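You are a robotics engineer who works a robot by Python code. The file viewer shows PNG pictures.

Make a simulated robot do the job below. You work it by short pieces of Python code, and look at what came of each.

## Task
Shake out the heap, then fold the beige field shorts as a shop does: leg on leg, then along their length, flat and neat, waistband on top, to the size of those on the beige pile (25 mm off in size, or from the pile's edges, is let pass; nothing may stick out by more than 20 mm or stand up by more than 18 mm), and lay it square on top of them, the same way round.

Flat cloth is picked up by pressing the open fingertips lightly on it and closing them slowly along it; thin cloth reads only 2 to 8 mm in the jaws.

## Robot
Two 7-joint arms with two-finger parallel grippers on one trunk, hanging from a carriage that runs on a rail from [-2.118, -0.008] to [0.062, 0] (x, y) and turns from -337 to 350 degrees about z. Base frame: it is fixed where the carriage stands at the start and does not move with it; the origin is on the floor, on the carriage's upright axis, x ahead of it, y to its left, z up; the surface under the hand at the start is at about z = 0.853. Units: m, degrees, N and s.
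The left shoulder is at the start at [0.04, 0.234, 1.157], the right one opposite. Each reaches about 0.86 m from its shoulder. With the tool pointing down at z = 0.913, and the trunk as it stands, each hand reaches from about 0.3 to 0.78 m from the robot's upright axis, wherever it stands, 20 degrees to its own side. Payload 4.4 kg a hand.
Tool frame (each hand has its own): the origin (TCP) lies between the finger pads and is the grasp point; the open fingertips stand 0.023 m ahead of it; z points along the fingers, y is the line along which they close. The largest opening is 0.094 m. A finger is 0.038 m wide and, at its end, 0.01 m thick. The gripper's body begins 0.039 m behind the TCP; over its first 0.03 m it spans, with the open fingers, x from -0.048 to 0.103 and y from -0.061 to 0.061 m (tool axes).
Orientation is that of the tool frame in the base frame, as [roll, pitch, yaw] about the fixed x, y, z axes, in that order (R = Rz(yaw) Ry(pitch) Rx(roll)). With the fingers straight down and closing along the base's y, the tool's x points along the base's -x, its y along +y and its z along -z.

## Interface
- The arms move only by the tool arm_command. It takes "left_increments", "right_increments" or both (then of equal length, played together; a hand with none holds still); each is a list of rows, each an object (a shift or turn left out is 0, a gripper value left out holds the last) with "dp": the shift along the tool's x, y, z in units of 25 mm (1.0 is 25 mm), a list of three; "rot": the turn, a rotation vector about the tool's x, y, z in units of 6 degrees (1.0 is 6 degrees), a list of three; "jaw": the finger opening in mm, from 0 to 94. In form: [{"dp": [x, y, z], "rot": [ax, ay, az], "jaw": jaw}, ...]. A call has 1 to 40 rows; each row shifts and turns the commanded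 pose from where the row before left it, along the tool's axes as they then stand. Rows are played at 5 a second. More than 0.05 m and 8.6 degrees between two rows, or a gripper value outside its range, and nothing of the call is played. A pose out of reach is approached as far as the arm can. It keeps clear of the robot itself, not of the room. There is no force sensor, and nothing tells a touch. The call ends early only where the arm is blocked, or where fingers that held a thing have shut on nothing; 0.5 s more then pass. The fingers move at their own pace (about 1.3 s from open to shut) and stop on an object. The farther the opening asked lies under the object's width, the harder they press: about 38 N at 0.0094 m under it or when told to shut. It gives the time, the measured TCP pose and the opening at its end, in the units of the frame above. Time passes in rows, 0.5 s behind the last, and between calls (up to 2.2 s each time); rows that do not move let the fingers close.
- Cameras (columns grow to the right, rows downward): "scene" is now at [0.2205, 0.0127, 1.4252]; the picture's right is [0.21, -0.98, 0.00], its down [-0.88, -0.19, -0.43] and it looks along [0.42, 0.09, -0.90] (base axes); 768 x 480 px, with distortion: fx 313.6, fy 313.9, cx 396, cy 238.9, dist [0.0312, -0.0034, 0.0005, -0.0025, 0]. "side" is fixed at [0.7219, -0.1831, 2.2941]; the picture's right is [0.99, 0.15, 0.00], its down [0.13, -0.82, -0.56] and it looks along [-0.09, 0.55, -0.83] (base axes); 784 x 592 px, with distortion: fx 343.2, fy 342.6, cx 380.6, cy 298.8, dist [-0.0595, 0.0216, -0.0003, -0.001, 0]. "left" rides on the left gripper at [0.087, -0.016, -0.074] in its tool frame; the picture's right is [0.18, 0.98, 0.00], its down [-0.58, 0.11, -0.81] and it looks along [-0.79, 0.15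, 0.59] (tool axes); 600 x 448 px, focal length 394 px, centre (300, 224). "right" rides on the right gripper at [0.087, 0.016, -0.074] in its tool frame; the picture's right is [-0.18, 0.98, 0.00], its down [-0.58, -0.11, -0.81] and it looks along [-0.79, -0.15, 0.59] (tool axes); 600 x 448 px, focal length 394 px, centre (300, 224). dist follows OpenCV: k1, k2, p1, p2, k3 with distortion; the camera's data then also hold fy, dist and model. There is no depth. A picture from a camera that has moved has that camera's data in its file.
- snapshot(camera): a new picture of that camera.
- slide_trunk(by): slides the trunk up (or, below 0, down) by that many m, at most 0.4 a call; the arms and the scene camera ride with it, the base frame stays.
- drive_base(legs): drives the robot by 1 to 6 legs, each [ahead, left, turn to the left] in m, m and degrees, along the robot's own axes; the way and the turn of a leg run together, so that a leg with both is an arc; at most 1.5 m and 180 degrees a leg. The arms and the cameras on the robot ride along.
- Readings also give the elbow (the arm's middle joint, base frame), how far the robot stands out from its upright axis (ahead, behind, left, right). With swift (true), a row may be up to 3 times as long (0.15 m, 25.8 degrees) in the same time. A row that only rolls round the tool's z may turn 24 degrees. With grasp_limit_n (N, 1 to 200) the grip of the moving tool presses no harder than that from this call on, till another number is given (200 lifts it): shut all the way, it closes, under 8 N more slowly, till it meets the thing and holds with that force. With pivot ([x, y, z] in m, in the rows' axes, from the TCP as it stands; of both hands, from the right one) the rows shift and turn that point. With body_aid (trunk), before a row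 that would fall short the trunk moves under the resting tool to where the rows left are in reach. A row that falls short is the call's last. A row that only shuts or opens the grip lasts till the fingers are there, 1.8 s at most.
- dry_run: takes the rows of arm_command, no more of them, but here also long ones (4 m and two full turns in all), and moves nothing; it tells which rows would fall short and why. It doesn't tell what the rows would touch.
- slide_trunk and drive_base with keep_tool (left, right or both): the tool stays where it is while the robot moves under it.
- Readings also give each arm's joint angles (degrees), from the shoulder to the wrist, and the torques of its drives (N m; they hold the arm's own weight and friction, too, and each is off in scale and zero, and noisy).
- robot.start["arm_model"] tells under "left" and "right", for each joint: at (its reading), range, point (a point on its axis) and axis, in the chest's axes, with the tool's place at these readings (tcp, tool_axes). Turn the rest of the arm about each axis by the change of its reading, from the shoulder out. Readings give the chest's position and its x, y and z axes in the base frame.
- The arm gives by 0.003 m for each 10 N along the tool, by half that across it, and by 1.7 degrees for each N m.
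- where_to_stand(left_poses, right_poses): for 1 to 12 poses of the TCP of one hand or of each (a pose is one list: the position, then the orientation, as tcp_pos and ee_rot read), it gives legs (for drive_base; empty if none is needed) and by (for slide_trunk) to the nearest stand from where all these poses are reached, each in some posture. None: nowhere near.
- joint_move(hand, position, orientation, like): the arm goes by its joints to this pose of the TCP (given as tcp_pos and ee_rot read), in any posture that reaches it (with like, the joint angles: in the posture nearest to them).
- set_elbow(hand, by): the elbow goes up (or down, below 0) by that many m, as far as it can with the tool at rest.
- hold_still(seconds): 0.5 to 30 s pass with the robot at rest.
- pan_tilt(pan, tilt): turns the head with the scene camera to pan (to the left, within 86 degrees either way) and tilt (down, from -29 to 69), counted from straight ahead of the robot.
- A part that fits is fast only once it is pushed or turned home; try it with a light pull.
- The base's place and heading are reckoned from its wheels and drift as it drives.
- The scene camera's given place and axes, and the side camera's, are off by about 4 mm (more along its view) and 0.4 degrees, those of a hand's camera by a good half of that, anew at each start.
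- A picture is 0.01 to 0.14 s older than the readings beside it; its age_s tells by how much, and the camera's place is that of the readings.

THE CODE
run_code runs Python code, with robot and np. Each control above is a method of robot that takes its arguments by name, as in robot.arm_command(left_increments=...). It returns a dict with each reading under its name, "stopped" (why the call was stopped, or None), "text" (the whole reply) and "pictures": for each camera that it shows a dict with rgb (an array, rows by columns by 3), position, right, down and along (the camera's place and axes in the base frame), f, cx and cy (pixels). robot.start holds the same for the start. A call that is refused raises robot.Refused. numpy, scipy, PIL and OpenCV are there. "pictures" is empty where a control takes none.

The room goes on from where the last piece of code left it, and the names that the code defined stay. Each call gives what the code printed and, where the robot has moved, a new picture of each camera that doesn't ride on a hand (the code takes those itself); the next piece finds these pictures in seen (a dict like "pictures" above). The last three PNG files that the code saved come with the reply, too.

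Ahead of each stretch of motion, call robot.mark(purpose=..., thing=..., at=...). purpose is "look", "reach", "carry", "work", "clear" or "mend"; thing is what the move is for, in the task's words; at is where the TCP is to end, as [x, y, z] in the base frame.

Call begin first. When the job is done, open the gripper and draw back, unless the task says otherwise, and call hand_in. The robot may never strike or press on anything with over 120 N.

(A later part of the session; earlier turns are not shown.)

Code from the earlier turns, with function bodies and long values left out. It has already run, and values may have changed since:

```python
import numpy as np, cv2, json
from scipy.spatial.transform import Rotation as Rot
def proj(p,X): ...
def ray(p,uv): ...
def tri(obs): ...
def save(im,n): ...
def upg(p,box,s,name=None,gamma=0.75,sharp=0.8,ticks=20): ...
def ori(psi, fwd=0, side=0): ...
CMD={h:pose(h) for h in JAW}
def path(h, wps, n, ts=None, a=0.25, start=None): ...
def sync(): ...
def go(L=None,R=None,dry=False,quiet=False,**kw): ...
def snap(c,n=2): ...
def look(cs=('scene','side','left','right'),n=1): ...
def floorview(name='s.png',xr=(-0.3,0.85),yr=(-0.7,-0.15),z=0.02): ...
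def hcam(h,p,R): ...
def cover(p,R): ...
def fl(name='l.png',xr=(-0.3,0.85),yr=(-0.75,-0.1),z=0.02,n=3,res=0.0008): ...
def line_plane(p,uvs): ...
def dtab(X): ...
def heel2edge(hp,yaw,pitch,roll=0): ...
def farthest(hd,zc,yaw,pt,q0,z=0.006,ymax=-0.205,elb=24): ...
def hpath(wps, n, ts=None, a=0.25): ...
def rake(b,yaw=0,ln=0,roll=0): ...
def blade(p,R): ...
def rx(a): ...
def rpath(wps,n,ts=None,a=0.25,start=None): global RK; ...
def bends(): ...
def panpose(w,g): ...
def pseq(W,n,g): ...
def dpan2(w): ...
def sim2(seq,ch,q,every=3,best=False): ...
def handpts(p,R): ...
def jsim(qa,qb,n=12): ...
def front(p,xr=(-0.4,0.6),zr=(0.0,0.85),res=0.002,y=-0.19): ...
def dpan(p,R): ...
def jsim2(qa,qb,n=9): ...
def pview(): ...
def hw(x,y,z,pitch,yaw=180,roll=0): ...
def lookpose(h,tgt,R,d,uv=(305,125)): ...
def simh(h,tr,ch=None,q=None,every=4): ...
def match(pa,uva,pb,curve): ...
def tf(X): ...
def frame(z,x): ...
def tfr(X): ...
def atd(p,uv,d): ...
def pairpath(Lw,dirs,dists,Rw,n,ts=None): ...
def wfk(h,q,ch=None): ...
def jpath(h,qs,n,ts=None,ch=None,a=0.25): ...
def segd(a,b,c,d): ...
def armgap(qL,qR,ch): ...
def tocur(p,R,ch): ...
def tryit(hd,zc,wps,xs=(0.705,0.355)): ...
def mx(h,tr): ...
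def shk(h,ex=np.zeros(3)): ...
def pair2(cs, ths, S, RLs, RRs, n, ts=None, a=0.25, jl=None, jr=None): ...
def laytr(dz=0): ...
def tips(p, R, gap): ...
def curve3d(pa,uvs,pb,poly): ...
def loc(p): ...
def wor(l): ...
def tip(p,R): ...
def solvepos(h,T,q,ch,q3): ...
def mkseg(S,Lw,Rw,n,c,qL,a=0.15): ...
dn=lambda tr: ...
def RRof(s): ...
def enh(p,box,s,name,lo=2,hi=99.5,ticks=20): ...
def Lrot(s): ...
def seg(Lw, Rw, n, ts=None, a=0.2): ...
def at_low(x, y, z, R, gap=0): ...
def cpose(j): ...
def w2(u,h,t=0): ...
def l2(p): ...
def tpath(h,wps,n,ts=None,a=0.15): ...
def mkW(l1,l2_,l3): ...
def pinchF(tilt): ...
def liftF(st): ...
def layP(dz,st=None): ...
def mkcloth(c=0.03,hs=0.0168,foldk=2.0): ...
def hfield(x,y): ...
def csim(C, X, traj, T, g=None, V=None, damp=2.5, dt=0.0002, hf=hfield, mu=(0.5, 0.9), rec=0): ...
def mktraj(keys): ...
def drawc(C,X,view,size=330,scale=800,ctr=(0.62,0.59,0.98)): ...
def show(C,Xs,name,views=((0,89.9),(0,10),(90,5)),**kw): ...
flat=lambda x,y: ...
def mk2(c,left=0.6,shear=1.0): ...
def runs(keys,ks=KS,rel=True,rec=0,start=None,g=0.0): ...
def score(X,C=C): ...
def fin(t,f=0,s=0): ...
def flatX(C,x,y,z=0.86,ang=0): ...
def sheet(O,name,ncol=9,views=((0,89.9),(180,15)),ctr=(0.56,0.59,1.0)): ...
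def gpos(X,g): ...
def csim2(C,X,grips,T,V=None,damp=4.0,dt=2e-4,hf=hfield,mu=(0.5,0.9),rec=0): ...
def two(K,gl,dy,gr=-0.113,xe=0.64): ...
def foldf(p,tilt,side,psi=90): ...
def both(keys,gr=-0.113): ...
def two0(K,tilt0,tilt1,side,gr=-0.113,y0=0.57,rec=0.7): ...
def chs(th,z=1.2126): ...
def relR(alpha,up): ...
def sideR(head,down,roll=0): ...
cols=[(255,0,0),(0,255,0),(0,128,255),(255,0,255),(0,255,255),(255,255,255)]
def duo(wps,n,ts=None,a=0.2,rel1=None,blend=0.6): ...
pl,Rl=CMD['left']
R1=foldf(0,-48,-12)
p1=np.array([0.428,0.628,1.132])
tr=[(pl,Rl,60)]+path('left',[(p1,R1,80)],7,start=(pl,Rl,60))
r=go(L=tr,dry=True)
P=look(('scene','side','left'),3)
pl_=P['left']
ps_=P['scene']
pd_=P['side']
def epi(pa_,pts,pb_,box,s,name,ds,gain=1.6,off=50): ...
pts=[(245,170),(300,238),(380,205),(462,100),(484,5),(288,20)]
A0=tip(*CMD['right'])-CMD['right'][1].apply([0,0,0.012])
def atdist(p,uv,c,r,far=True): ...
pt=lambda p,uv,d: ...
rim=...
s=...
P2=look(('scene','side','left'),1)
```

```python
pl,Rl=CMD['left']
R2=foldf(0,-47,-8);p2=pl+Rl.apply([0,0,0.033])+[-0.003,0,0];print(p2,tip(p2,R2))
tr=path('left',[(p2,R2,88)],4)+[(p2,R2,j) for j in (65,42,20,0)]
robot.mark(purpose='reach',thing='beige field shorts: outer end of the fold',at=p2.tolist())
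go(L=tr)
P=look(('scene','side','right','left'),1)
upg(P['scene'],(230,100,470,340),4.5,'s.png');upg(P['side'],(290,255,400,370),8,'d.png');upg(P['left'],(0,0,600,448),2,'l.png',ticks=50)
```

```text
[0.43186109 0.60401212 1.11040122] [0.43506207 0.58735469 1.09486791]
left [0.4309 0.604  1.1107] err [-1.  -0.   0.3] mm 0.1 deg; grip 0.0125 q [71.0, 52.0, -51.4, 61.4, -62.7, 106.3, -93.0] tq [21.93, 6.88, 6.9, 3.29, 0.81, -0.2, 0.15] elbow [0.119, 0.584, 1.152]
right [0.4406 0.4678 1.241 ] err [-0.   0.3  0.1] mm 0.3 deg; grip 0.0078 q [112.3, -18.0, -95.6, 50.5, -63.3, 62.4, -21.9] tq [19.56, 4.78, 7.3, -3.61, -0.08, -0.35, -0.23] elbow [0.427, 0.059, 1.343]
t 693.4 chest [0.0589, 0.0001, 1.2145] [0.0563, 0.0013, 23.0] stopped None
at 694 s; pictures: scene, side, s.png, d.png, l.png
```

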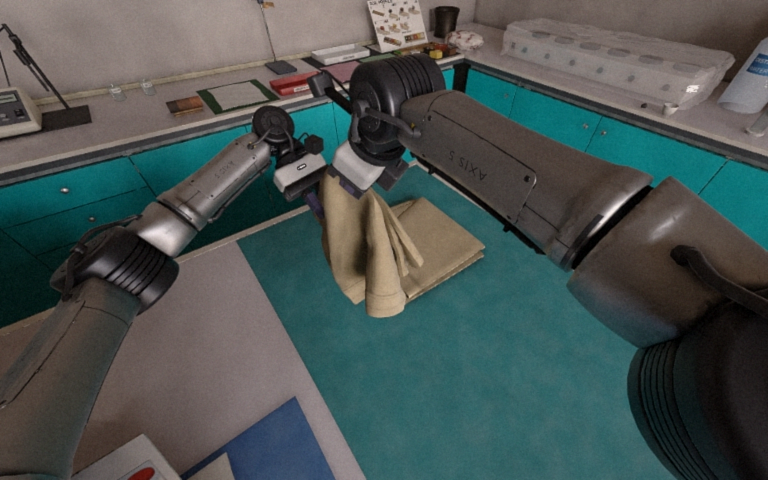

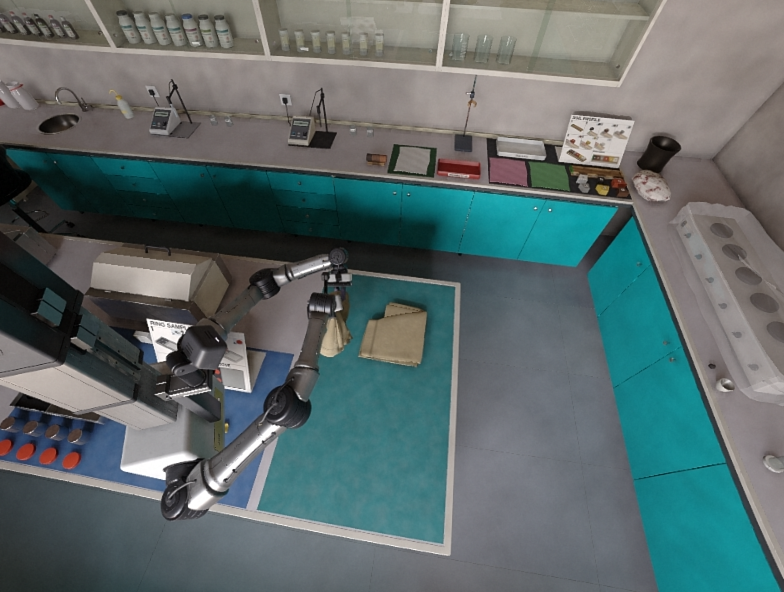

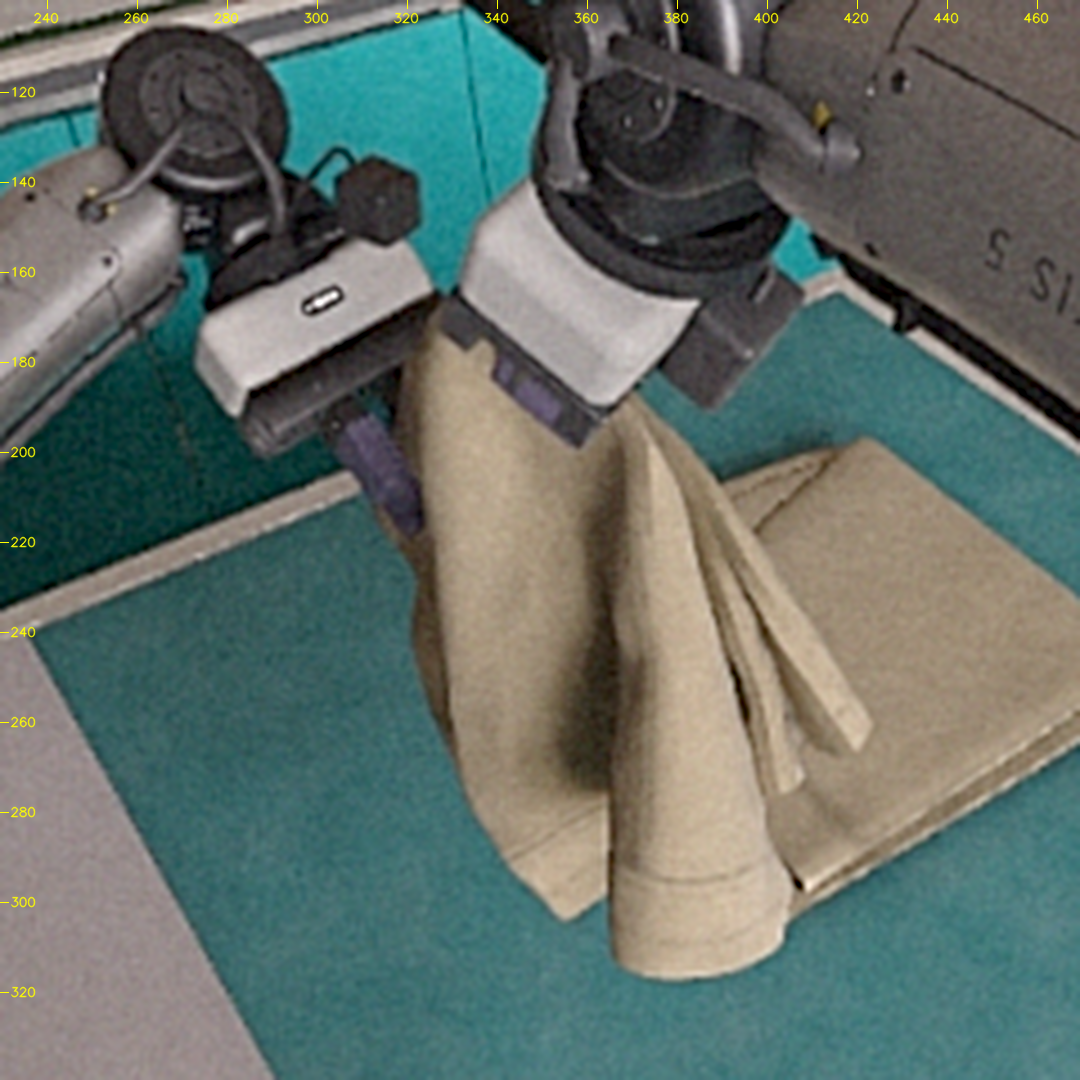

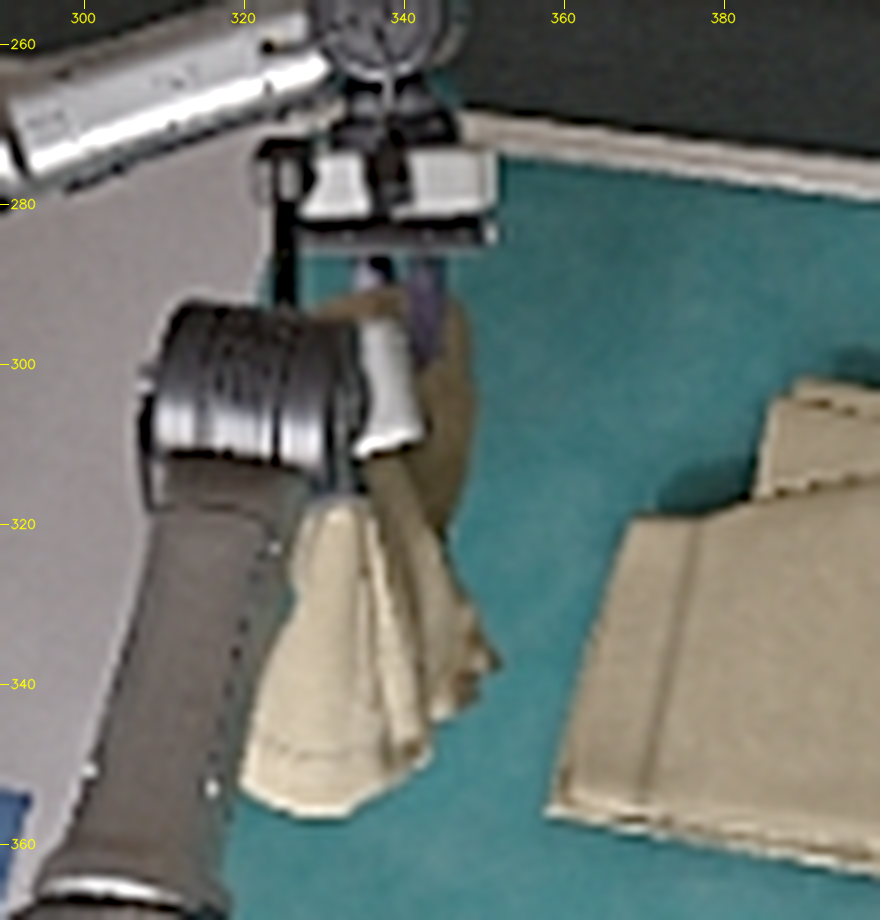

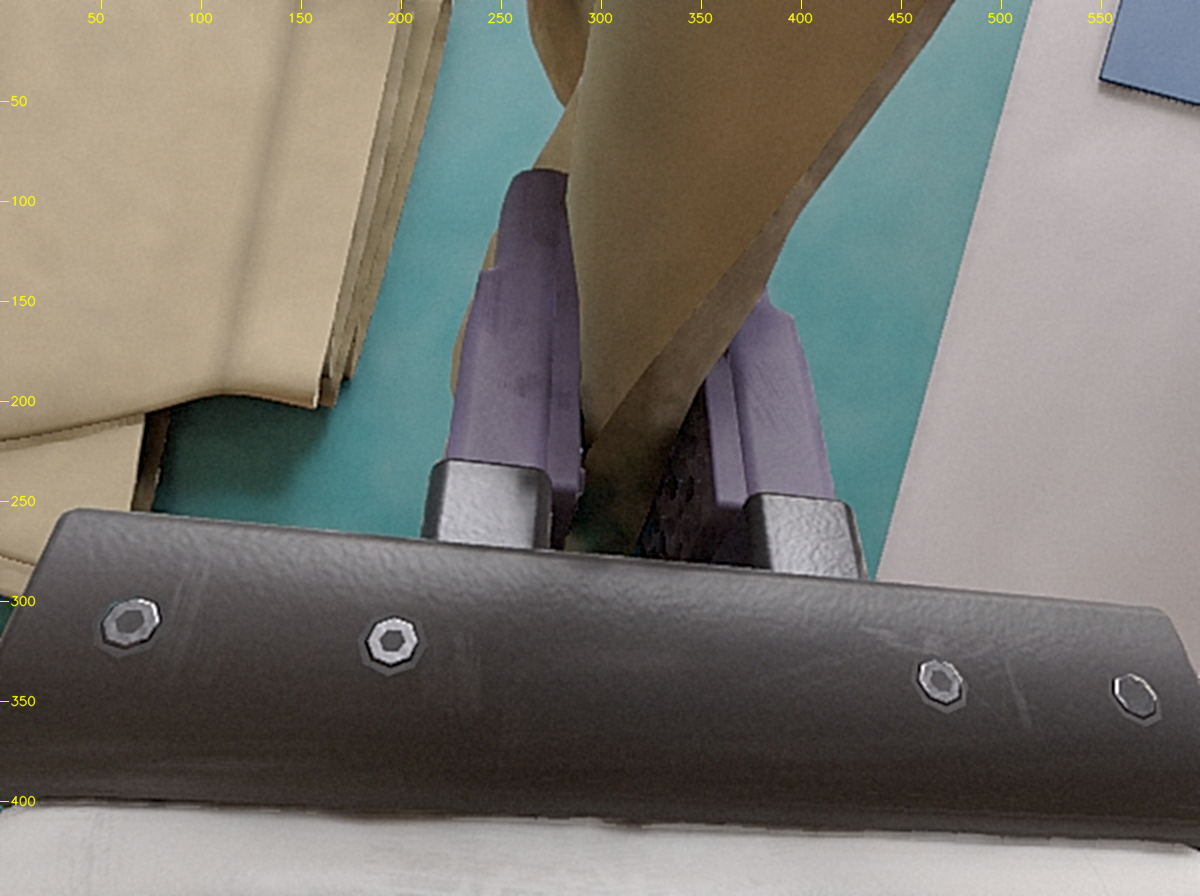

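```python
pl,Rl=CMD['left'];pr0,Rr0=CMD['right']
rel_p=Rl.inv().apply(pr0-pl);rel_R=Rl.inv()*Rr0;print(np.round(rel_p,3),np.linalg.norm(rel_p),'\n',np.round(rel_R.as_matrix(),2))
print({k:v for k,v in P['left'].get('raw',{}).items() if k not in('rgb',)}.keys())
r=robot.snapshot(camera='left');print({k:r[k] for k in r if 'grip' in k})
RELp=np.array([np.sqrt(np.linalg.norm(rel_p)**2-0.012**2),0,0.012]);RELR=Rot.from_euler('z',-8,degrees=True)*relR(24,1)
HL=np.array([0.42,0.575,1.17])
trL,trR=duo([(HL,foldf(0,0,-8))],14,rel1=(RELp,RELR),blend=1.0)
print(mx('left',trL),mx('right',trR));simh('right',trR,every=4)
r=go(L=trL,R=trR,dry=True)
```

```text
[ 0.189 -0.007  0.012] 0.18906900799175078 
 [[-0.16 -0.12 -0.98]
 [ 0.25 -0.97  0.08]
 [-0.96 -0.23  0.19]]
dict_keys(['position', 'right', 'down', 'along', 'f', 'cx', 'cy', 'age_s'])
{}
(np.float64(6.012319497639072), np.float64(4.1964285714285845)) (np.float64(12.294744400433137), np.float64(3.1923028291542366))
r 0 [0.44 0.47 1.24] [112 -17 -96  52 -64  61 -21] err 0 0.0 elb [0.43 0.05 1.34]
r 4 [0.43 0.43 1.22] [112  -5 -99  76 -73  43  -5] err 0 0.0 elb [ 0.48 -0.01  1.35]
r 8 [0.43 0.4  1.19] [ 110    2 -102   91  -94   28   18] err 0 0.0 elb [ 0.51 -0.05  1.34]
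r 12 [0.42 0.39 1.16] [ 103    6 -102   99 -129   22   47] err 0 0.0 elb [ 0.53 -0.07  1.29]
r 13 [0.42 0.39 1.16] [ 102    6 -102   99 -131   22   49] err 0 0.0 elb [ 0.53 -0.07  1.29]
left 14 rows; max step mm 6.0 deg 4.2
right 14 rows; max step mm 12.3 deg 3.2
every row is in reach
at 694 s; pictures: scene, side
```

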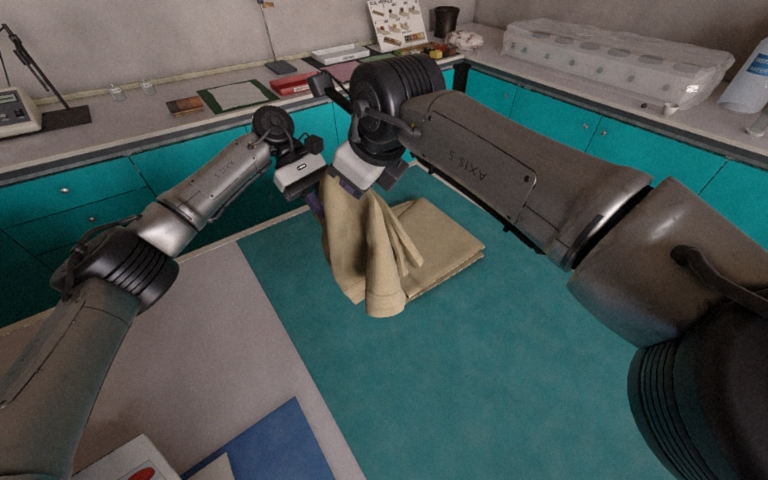

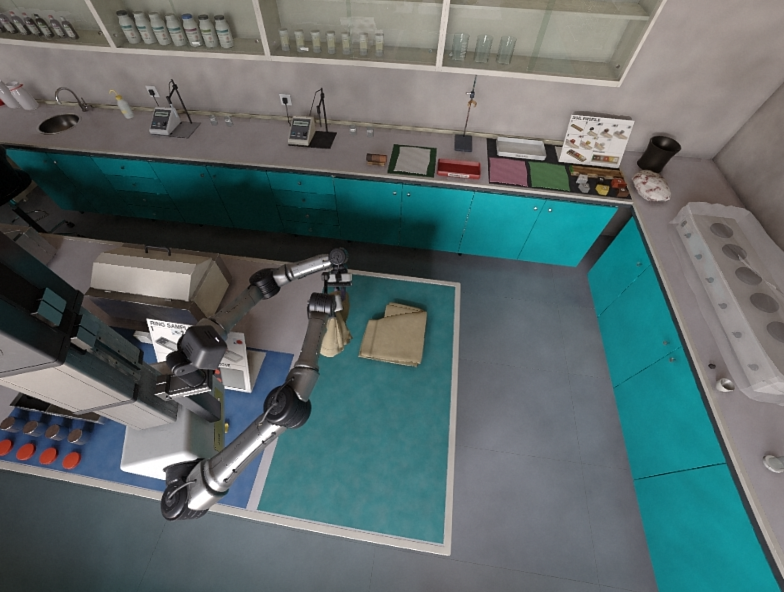

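```python
p_=snap('left',2)
save(np.hstack([upg(p_,(200,0,480,300),2.8,None,gamma=0.55),upg(P['left'],(200,0,480,300),2.8,None,gamma=0.55)]),'l.png')
print(r['text'][:1500]); print(robot.snapshot(camera='left')['text'][:1500])
```

```text
every row is in reach
taken
at 694 s; pictures: l.png
```

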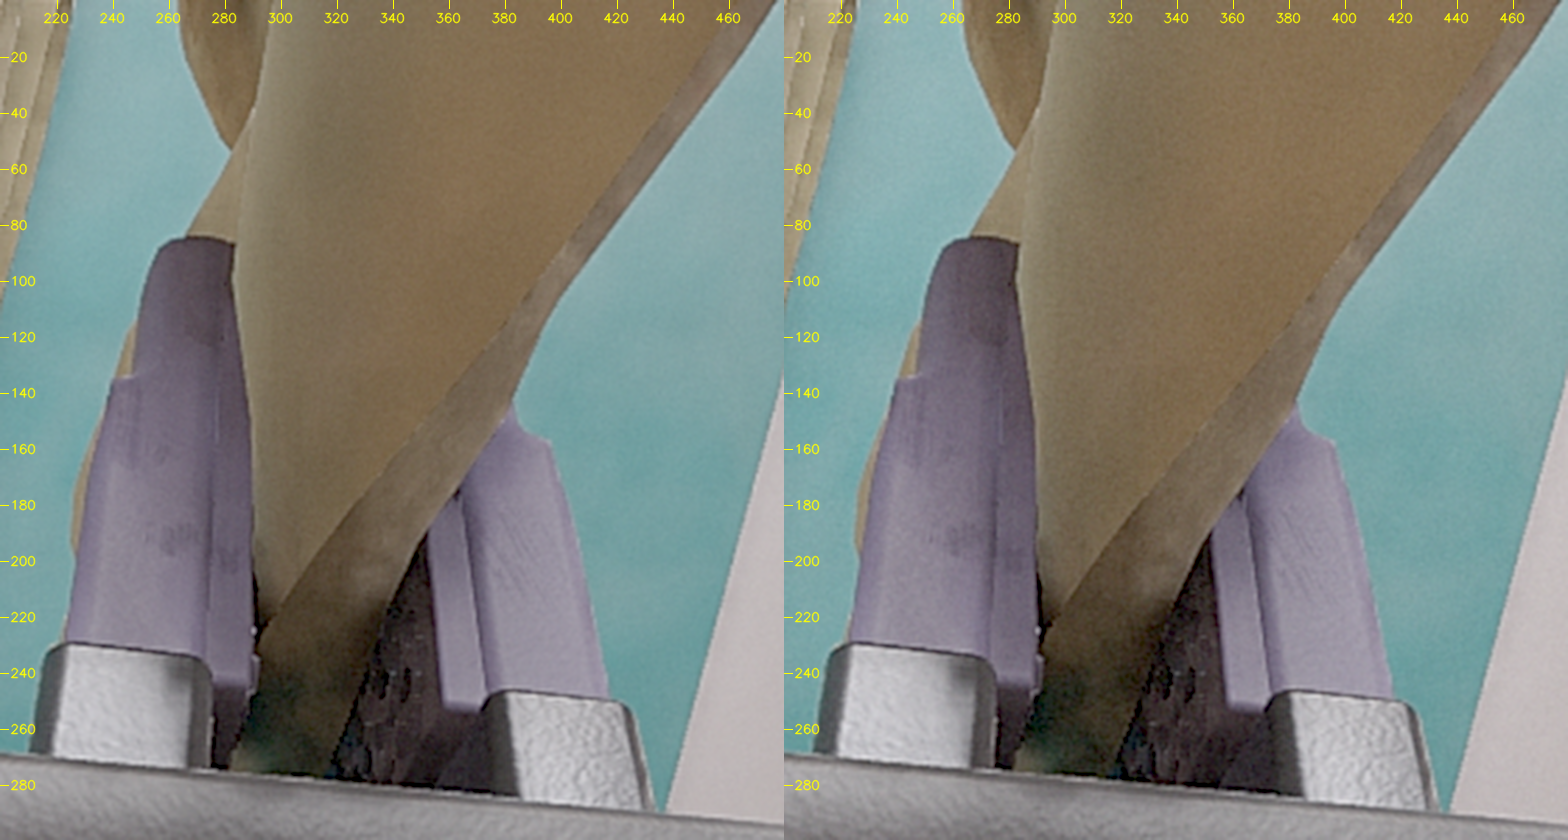

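```python
robot.mark(purpose='carry',thing='beige field shorts',at=HL.tolist())
go(L=trL,R=trR)
P=look(('scene','side','right','left'),1)
upg(P['scene'],(250,120,490,360),4.5,'s.png');upg(P['side'],(290,255,400,370),8,'d.png');upg(P['left'],(0,0,600,448),2,'l.png',ticks=50)
```

```text
left [0.4197 0.5749 1.1699] err [-0.3 -0.1 -0.1] mm 0.2 deg; grip 0.0118 q [82.5, 56.9, -59.9, 91.5, -95.1, 105.9, -80.5] tq [21.41, 2.58, 8.76, 1.3, 0.09, -0.26, 0.16] elbow [0.098, 0.596, 1.2]
right [0.4208 0.3872 1.1588] err [-0.9  0.9  0.7] mm 0.2 deg; grip 0.0078 q [102.9, 5.9, -102.3, 98.7, -130.6, 21.6, 49.4] tq [18.93, 0.65, 9.25, -1.67, -0.42, -0.14, -0.15] elbow [0.529, -0.065, 1.292]
t 697.4 chest [0.0588, 0.0001, 1.2146] [0.0563, 0.0013, 23.0] stopped None
at 698 s; pictures: scene, side, s.png, d.png, l.png
```

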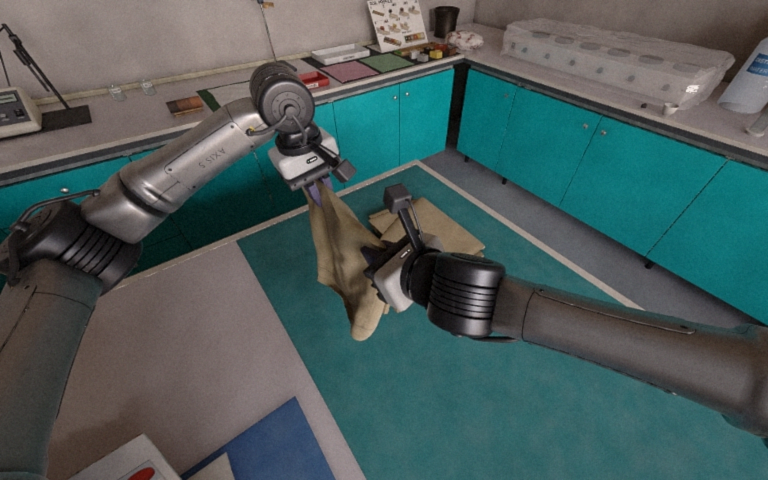

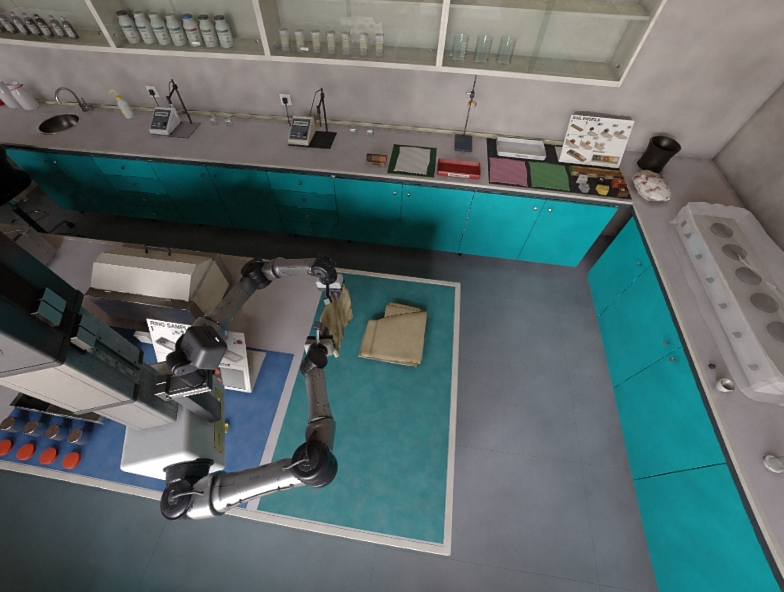

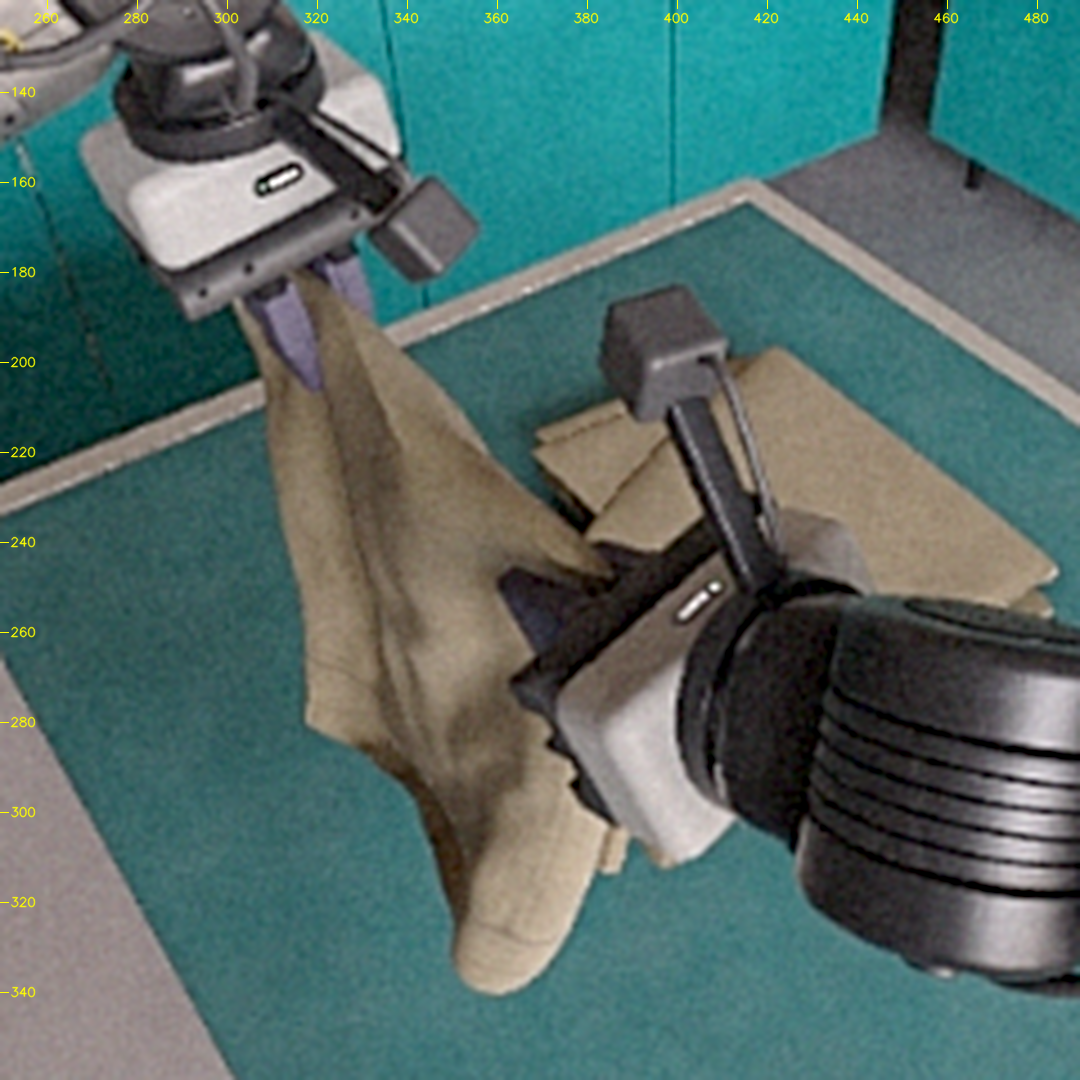

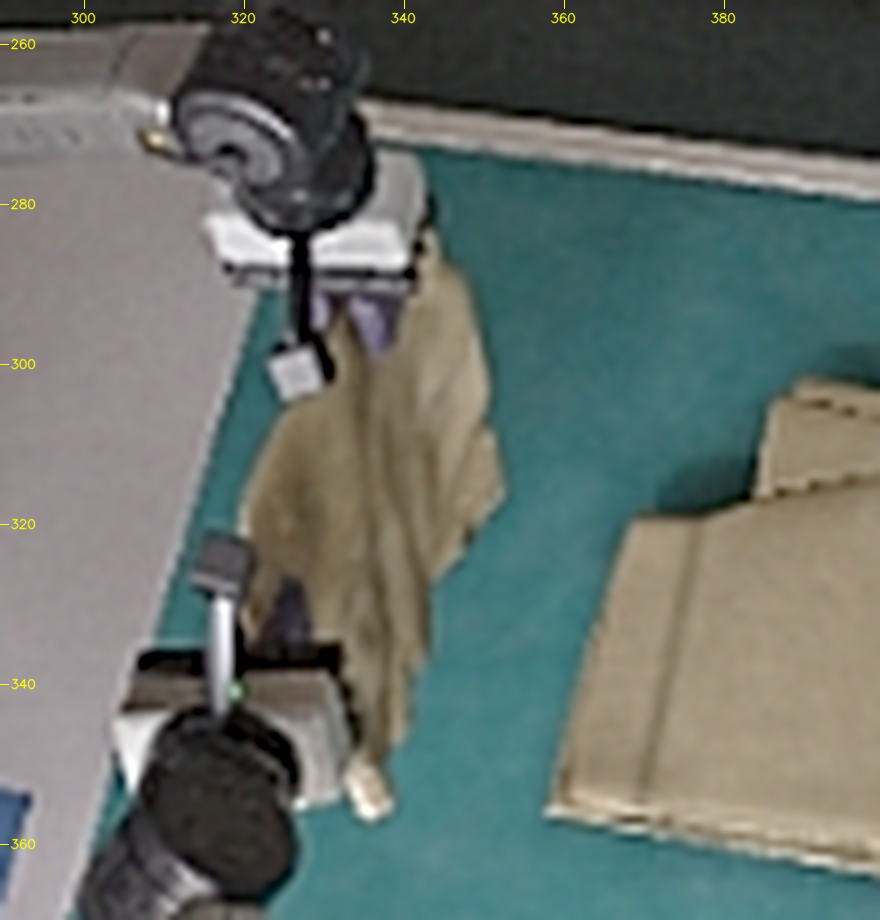

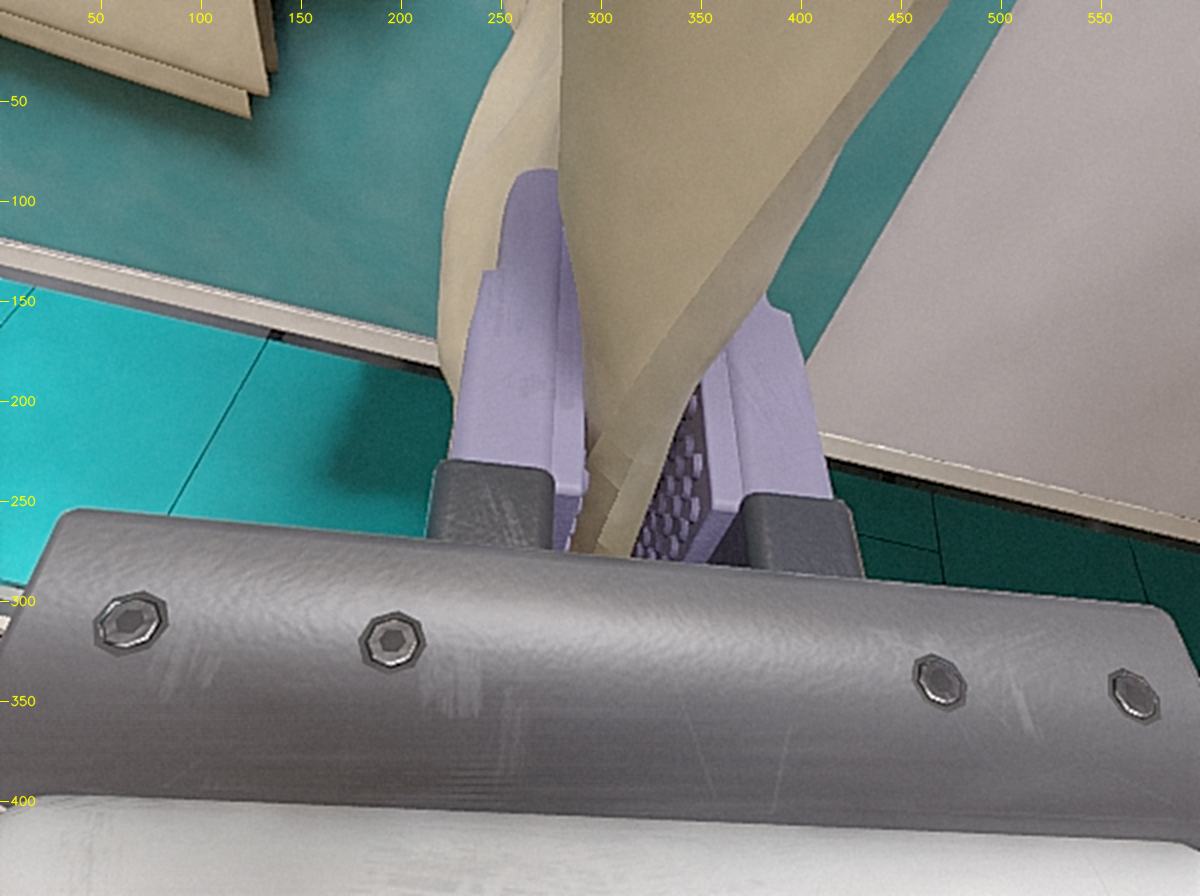

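```python
P=look(('scene','side','right','left'),2);ps_=P['scene'];pd_=P['side']
enh(ps_,(295,170,410,350),6,'s.png',ticks=10);enh(pd_,(310,275,365,365),12,'d.png',ticks=10);upg(P['right'],(0,0,600,448),2,'l.png',ticks=50)
def onx(p,uv,x): v=ray(p,uv)[0];return p['position']+v*(x-p['position'][0])/v[0]
for x in (0.40,0.42,0.44): print(x,np.round(onx(ps_,(318,280),x),3),np.round(onx(ps_,(360,340),x),3))
print(tri([(ps_,(362,338)),(pd_,(336,355.5))]))
for x in (0.44,0.46,0.48): print(x,np.round(onx(pd_,(352,315),x),3),np.round(onx(pd_,(340,346),x),3))
```

```text
0.4 [0.4   0.682 0.808] [0.4   0.466 0.801]
0.42 [0.42  0.759 0.712] [0.42  0.513 0.703]
0.44 [0.44  0.835 0.615] [0.44  0.56  0.605]
(array([0.40896979, 0.47252723, 0.78920886]), [array([0.2, 0.2]), array([ 0. , -0.2])])
0.44 [0.44  0.704 0.793] [0.44  0.471 0.903]
0.46 [0.46  0.641 0.899] [0.46  0.424 1.001]
0.48 [0.48  0.578 1.006] [0.48  0.378 1.1  ]
at 698 s; pictures: s.png, d.png, l.png
```

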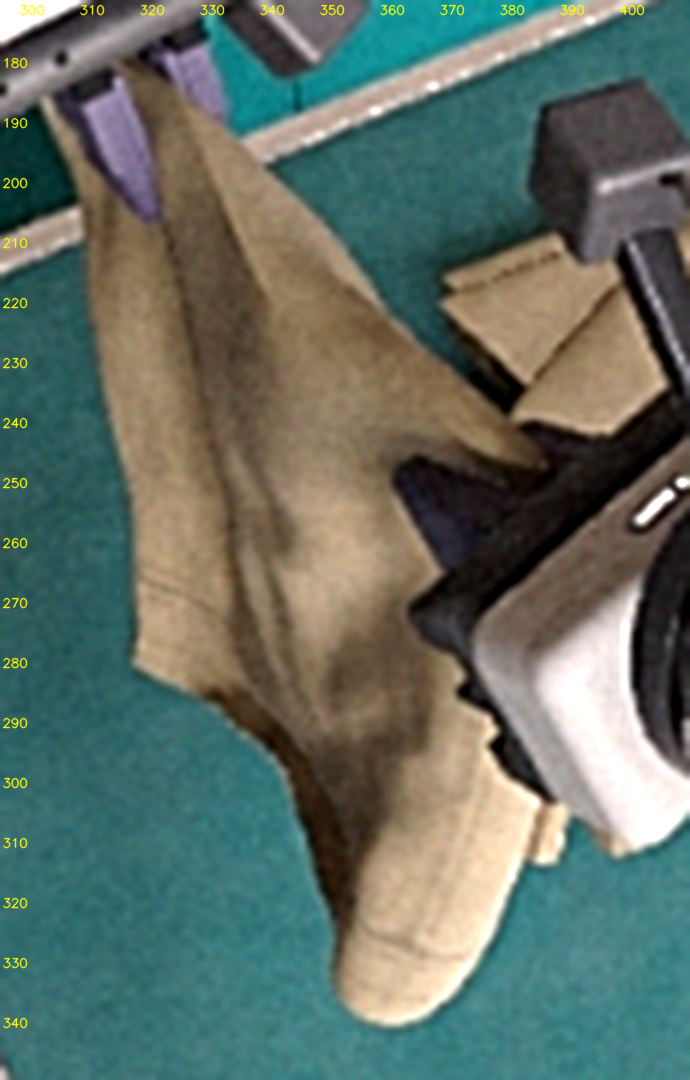

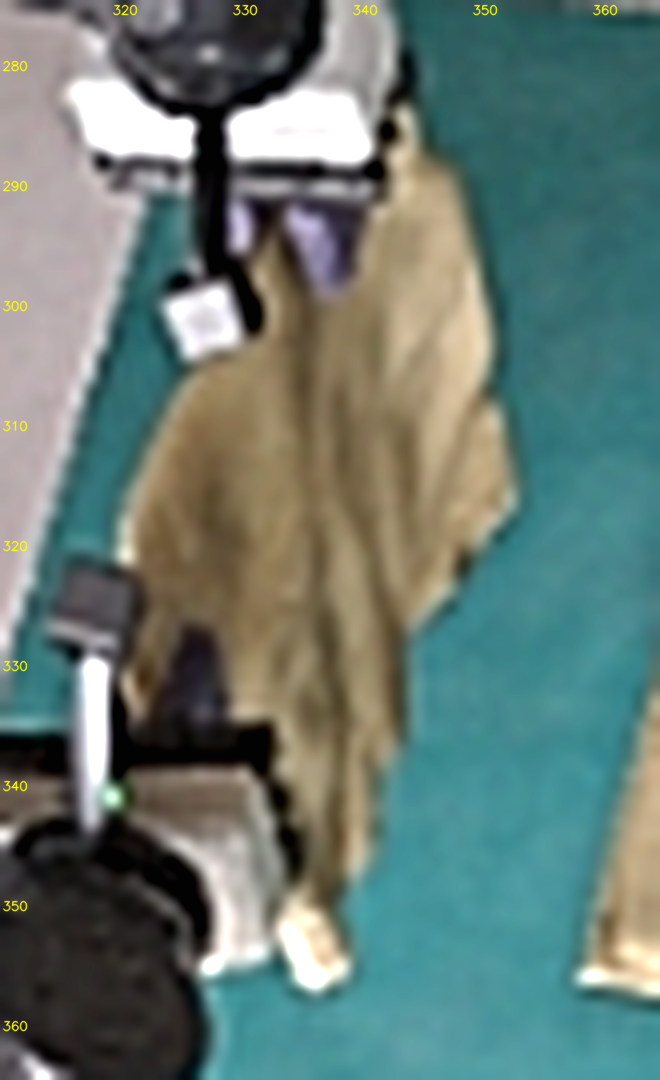

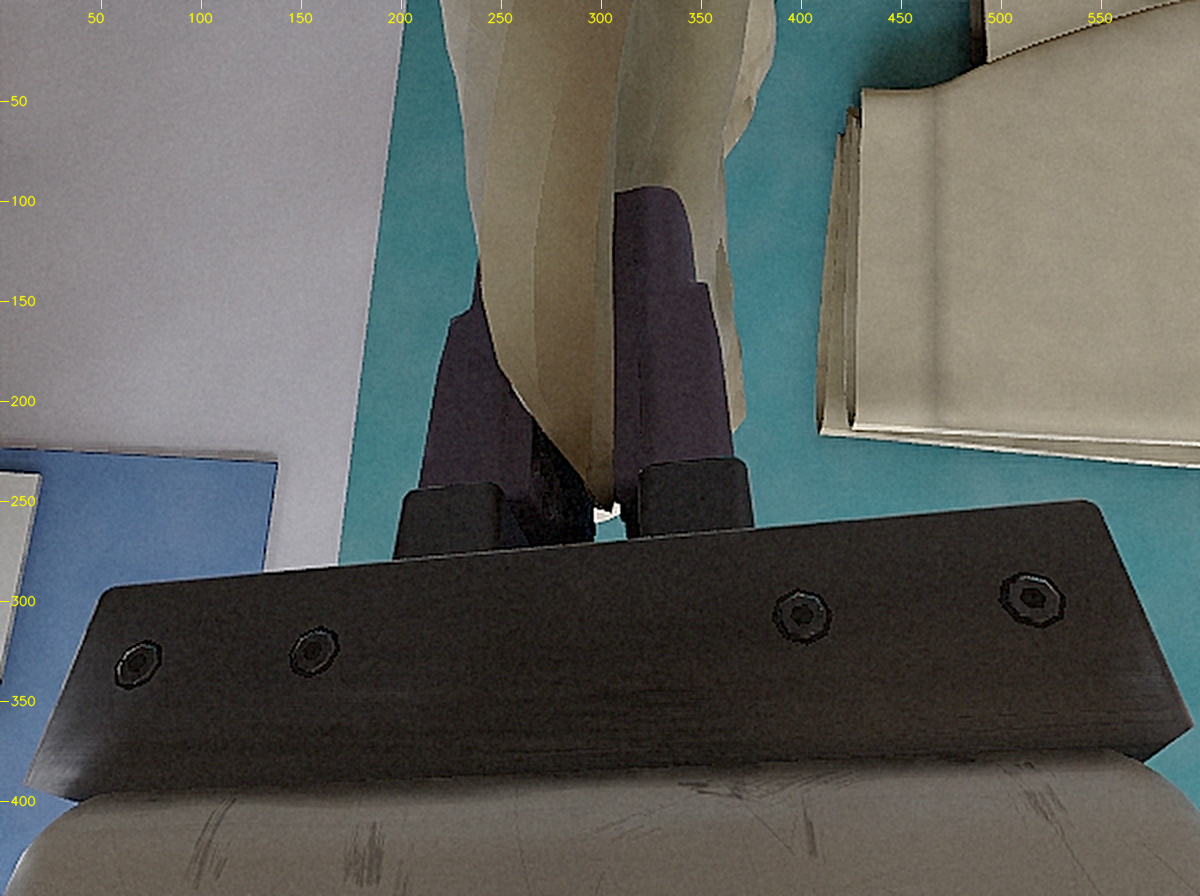

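```python
def rR(head,down,side): return sideR(head,down,0)*Rot.from_euler('z',side,degrees=True)
print(np.round(rR(90,25,25).as_matrix(),2)); print(np.round(CMD['right'][1].as_matrix(),2))
WL=[((0.365,0.575,1.135),ori(90,0,0)),((0.445,0.575,1.05),ori(90,0,5)),((0.52,0.575,0.99),ori(90,0,0)),((0.59,0.575,0.958),ori(90,0,-12)),((0.66,0.575,0.945),ori(90,0,-27))]
WR=[((0.365,0.387,1.125),rR(100,30,0)),((0.447,0.387,1.04),rR(98,36,12)),((0.527,0.387,0.98),rR(94,38,22)),((0.607,0.387,0.948),rR(88,38,25)),((0.688,0.389,0.935),rR(80,36,25))]
ts=[0.8,2.0,3.0,3.9,4.8]
trL=path('left',WL,26,ts=ts,a=0.15);trR=path('right',WR,26,ts=ts,a=0.15)
print(mx('left',trL),mx('right',trR),[round(float(np.linalg.norm(a[0]-b[0])),3) for a,b in zip(trL,trR)][::4])
simh('left',trL,every=5);simh('right',trR,every=3)
r=go(L=trL,R=trR,dry=True)
```

```text
[[ 0.42  0.91  0.  ]
 [ 0.38 -0.18  0.91]
 [ 0.82 -0.38 -0.42]]
[[-0.18  0.98 -0.07]
 [ 0.4   0.14  0.9 ]
 [ 0.9   0.14 -0.42]]
(np.float64(25.32964064268138), np.float64(3.619909502262451)) (np.float64(25.799165496120622), np.float64(2.8160842515396967)) [0.189, 0.188, 0.188, 0.188, 0.189, 0.189, 0.188]
l 0 [0.42 0.57 1.17] [ 83  57 -60  92 -95 106 -80] err 0 0.0 elb [0.09 0.6  1.2 ]
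l 5 [0.37 0.57 1.13] [ 81  64 -65  99 -91 107 -79] err 0 0.0 elb [0.05 0.6  1.2 ]
l 10 [0.44 0.57 1.05] [ 77  51 -70  83 -99 104 -83] err 0 0.0 elb [0.13 0.58 1.17]
l 15 [0.52 0.57 0.99] [  76   40  -74   65 -103   91  -89] err 0 0.0 elb [0.2  0.55 1.15]
l 20 [0.61 0.57 0.95] [  73   30  -70   48 -106   73  -97] err 0 0.0 elb [0.24 0.51 1.13]
l 25 [0.66 0.57 0.94] [  74   23  -70   34 -103   59 -105] err 0 0.0 elb [0.28 0.47 1.13]
r 0 [0.42 0.39 1.16] [ 103    6 -102   99 -131   22   50] err 0 0.0 elb [ 0.53 -0.06  1.29]
r 3 [0.38 0.39 1.14] [ 100    4 -100  102 -130   26   51] err 0 0.0 elb [ 0.53 -0.05  1.28]
r 6 [0.37 0.39 1.11] [  97    3 -101  100 -125   27   50] err 0 0.0 elb [ 0.53 -0.04  1.25]
r 9 [0.43 0.39 1.06] [  92    4 -102   93 -115   25   41] err 0 0.0 elb [ 0.53 -0.05  1.22]
r 12 [0.48 0.39 1.01] [  87    5 -103   85 -105   24   32] err 0 0.0 elb [ 0.53 -0.06  1.19]
r 15 [0.53 0.39 0.98] [  83    5 -103   75  -94   23   23] err 0 0.0 elb [ 0.53 -0.06  1.16]
r 18 [0.59 0.39 0.95] [  80    3 -101   63  -83   23   11] err 0 0.0 elb [ 0.52 -0.05  1.14]
r 21 [0.65 0.39 0.94] [ 76   0 -96  48 -74  25  -2] err 0 0.0 elb [ 0.51 -0.03  1.12]
r 24 [0.69 0.39 0.94] [ 74  -4 -91  34 -68  28 -14] err 0 0.0 elb [ 0.49 -0.01  1.11]
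r 25 [0.69 0.39 0.94] [ 74  -5 -91  33 -67  28 -15] err 0 0.0 elb [ 0.49 -0.    1.11]
left 26 rows; max step mm 25.3 deg 3.6
right 26 rows; max step mm 25.8 deg 2.8
every row is in reach
at 698 s; pictures: scene, side
```

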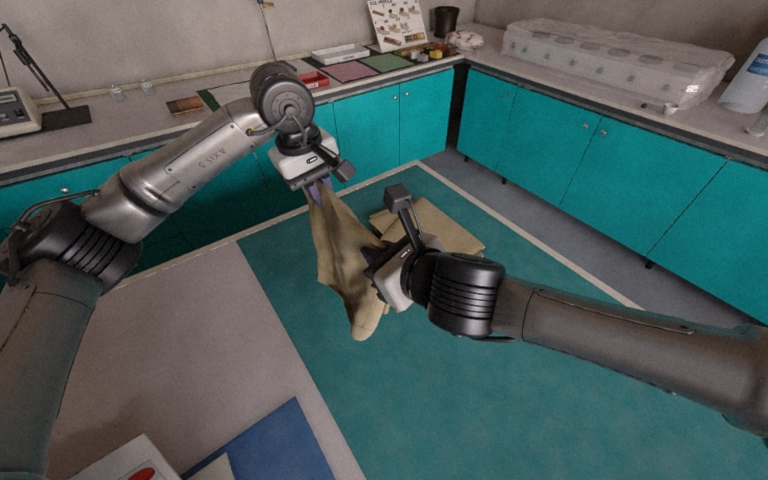

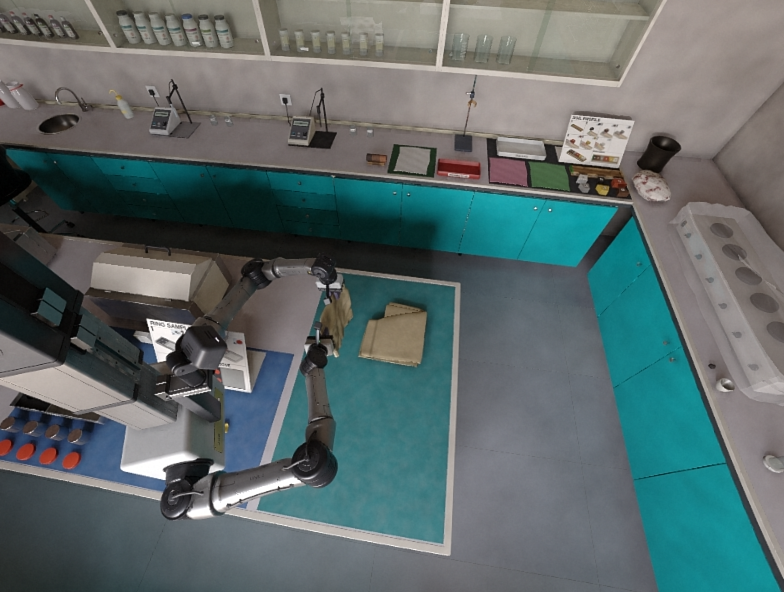

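```python
robot.mark(purpose='carry',thing='beige field shorts onto the beige pile',at=[0.66,0.575,0.945])
go(L=trL,R=trR)
P=look(('scene','side','right','left'),1)
upg(P['scene'],(300,130,540,370),4.5,'s.png');upg(P['side'],(320,280,450,390),8,'d.png');upg(P['left'],(0,0,600,448),2,'l.png',ticks=50)
```

```text
left [0.66   0.5746 0.946 ] err [ 0.  -0.4  1. ] mm 0.2 deg; grip 0.0111 q [73.5, 22.5, -67.9, 34.6, -104.8, 60.0, -105.0] tq [29.1, 5.08, 4.47, 2.82, -0.13, -0.93, 0.08] elbow [0.278, 0.473, 1.125]
right [0.6869 0.3902 0.9354] err [-1.1  1.2  0.4] mm 0.2 deg; grip 0.0078 q [73.7, -5.1, -91.0, 32.7, -66.7, 28.0, -15.5] tq [22.65, -0.57, 5.3, 0.77, -0.07, -0.36, -0.02] elbow [0.489, -0.003, 1.111]
t 703.3 chest [0.0589, 0.0001, 1.215] [0.0563, 0.0013, 23.0] stopped None
at 704 s; pictures: scene, side, s.png, d.png, l.png
```

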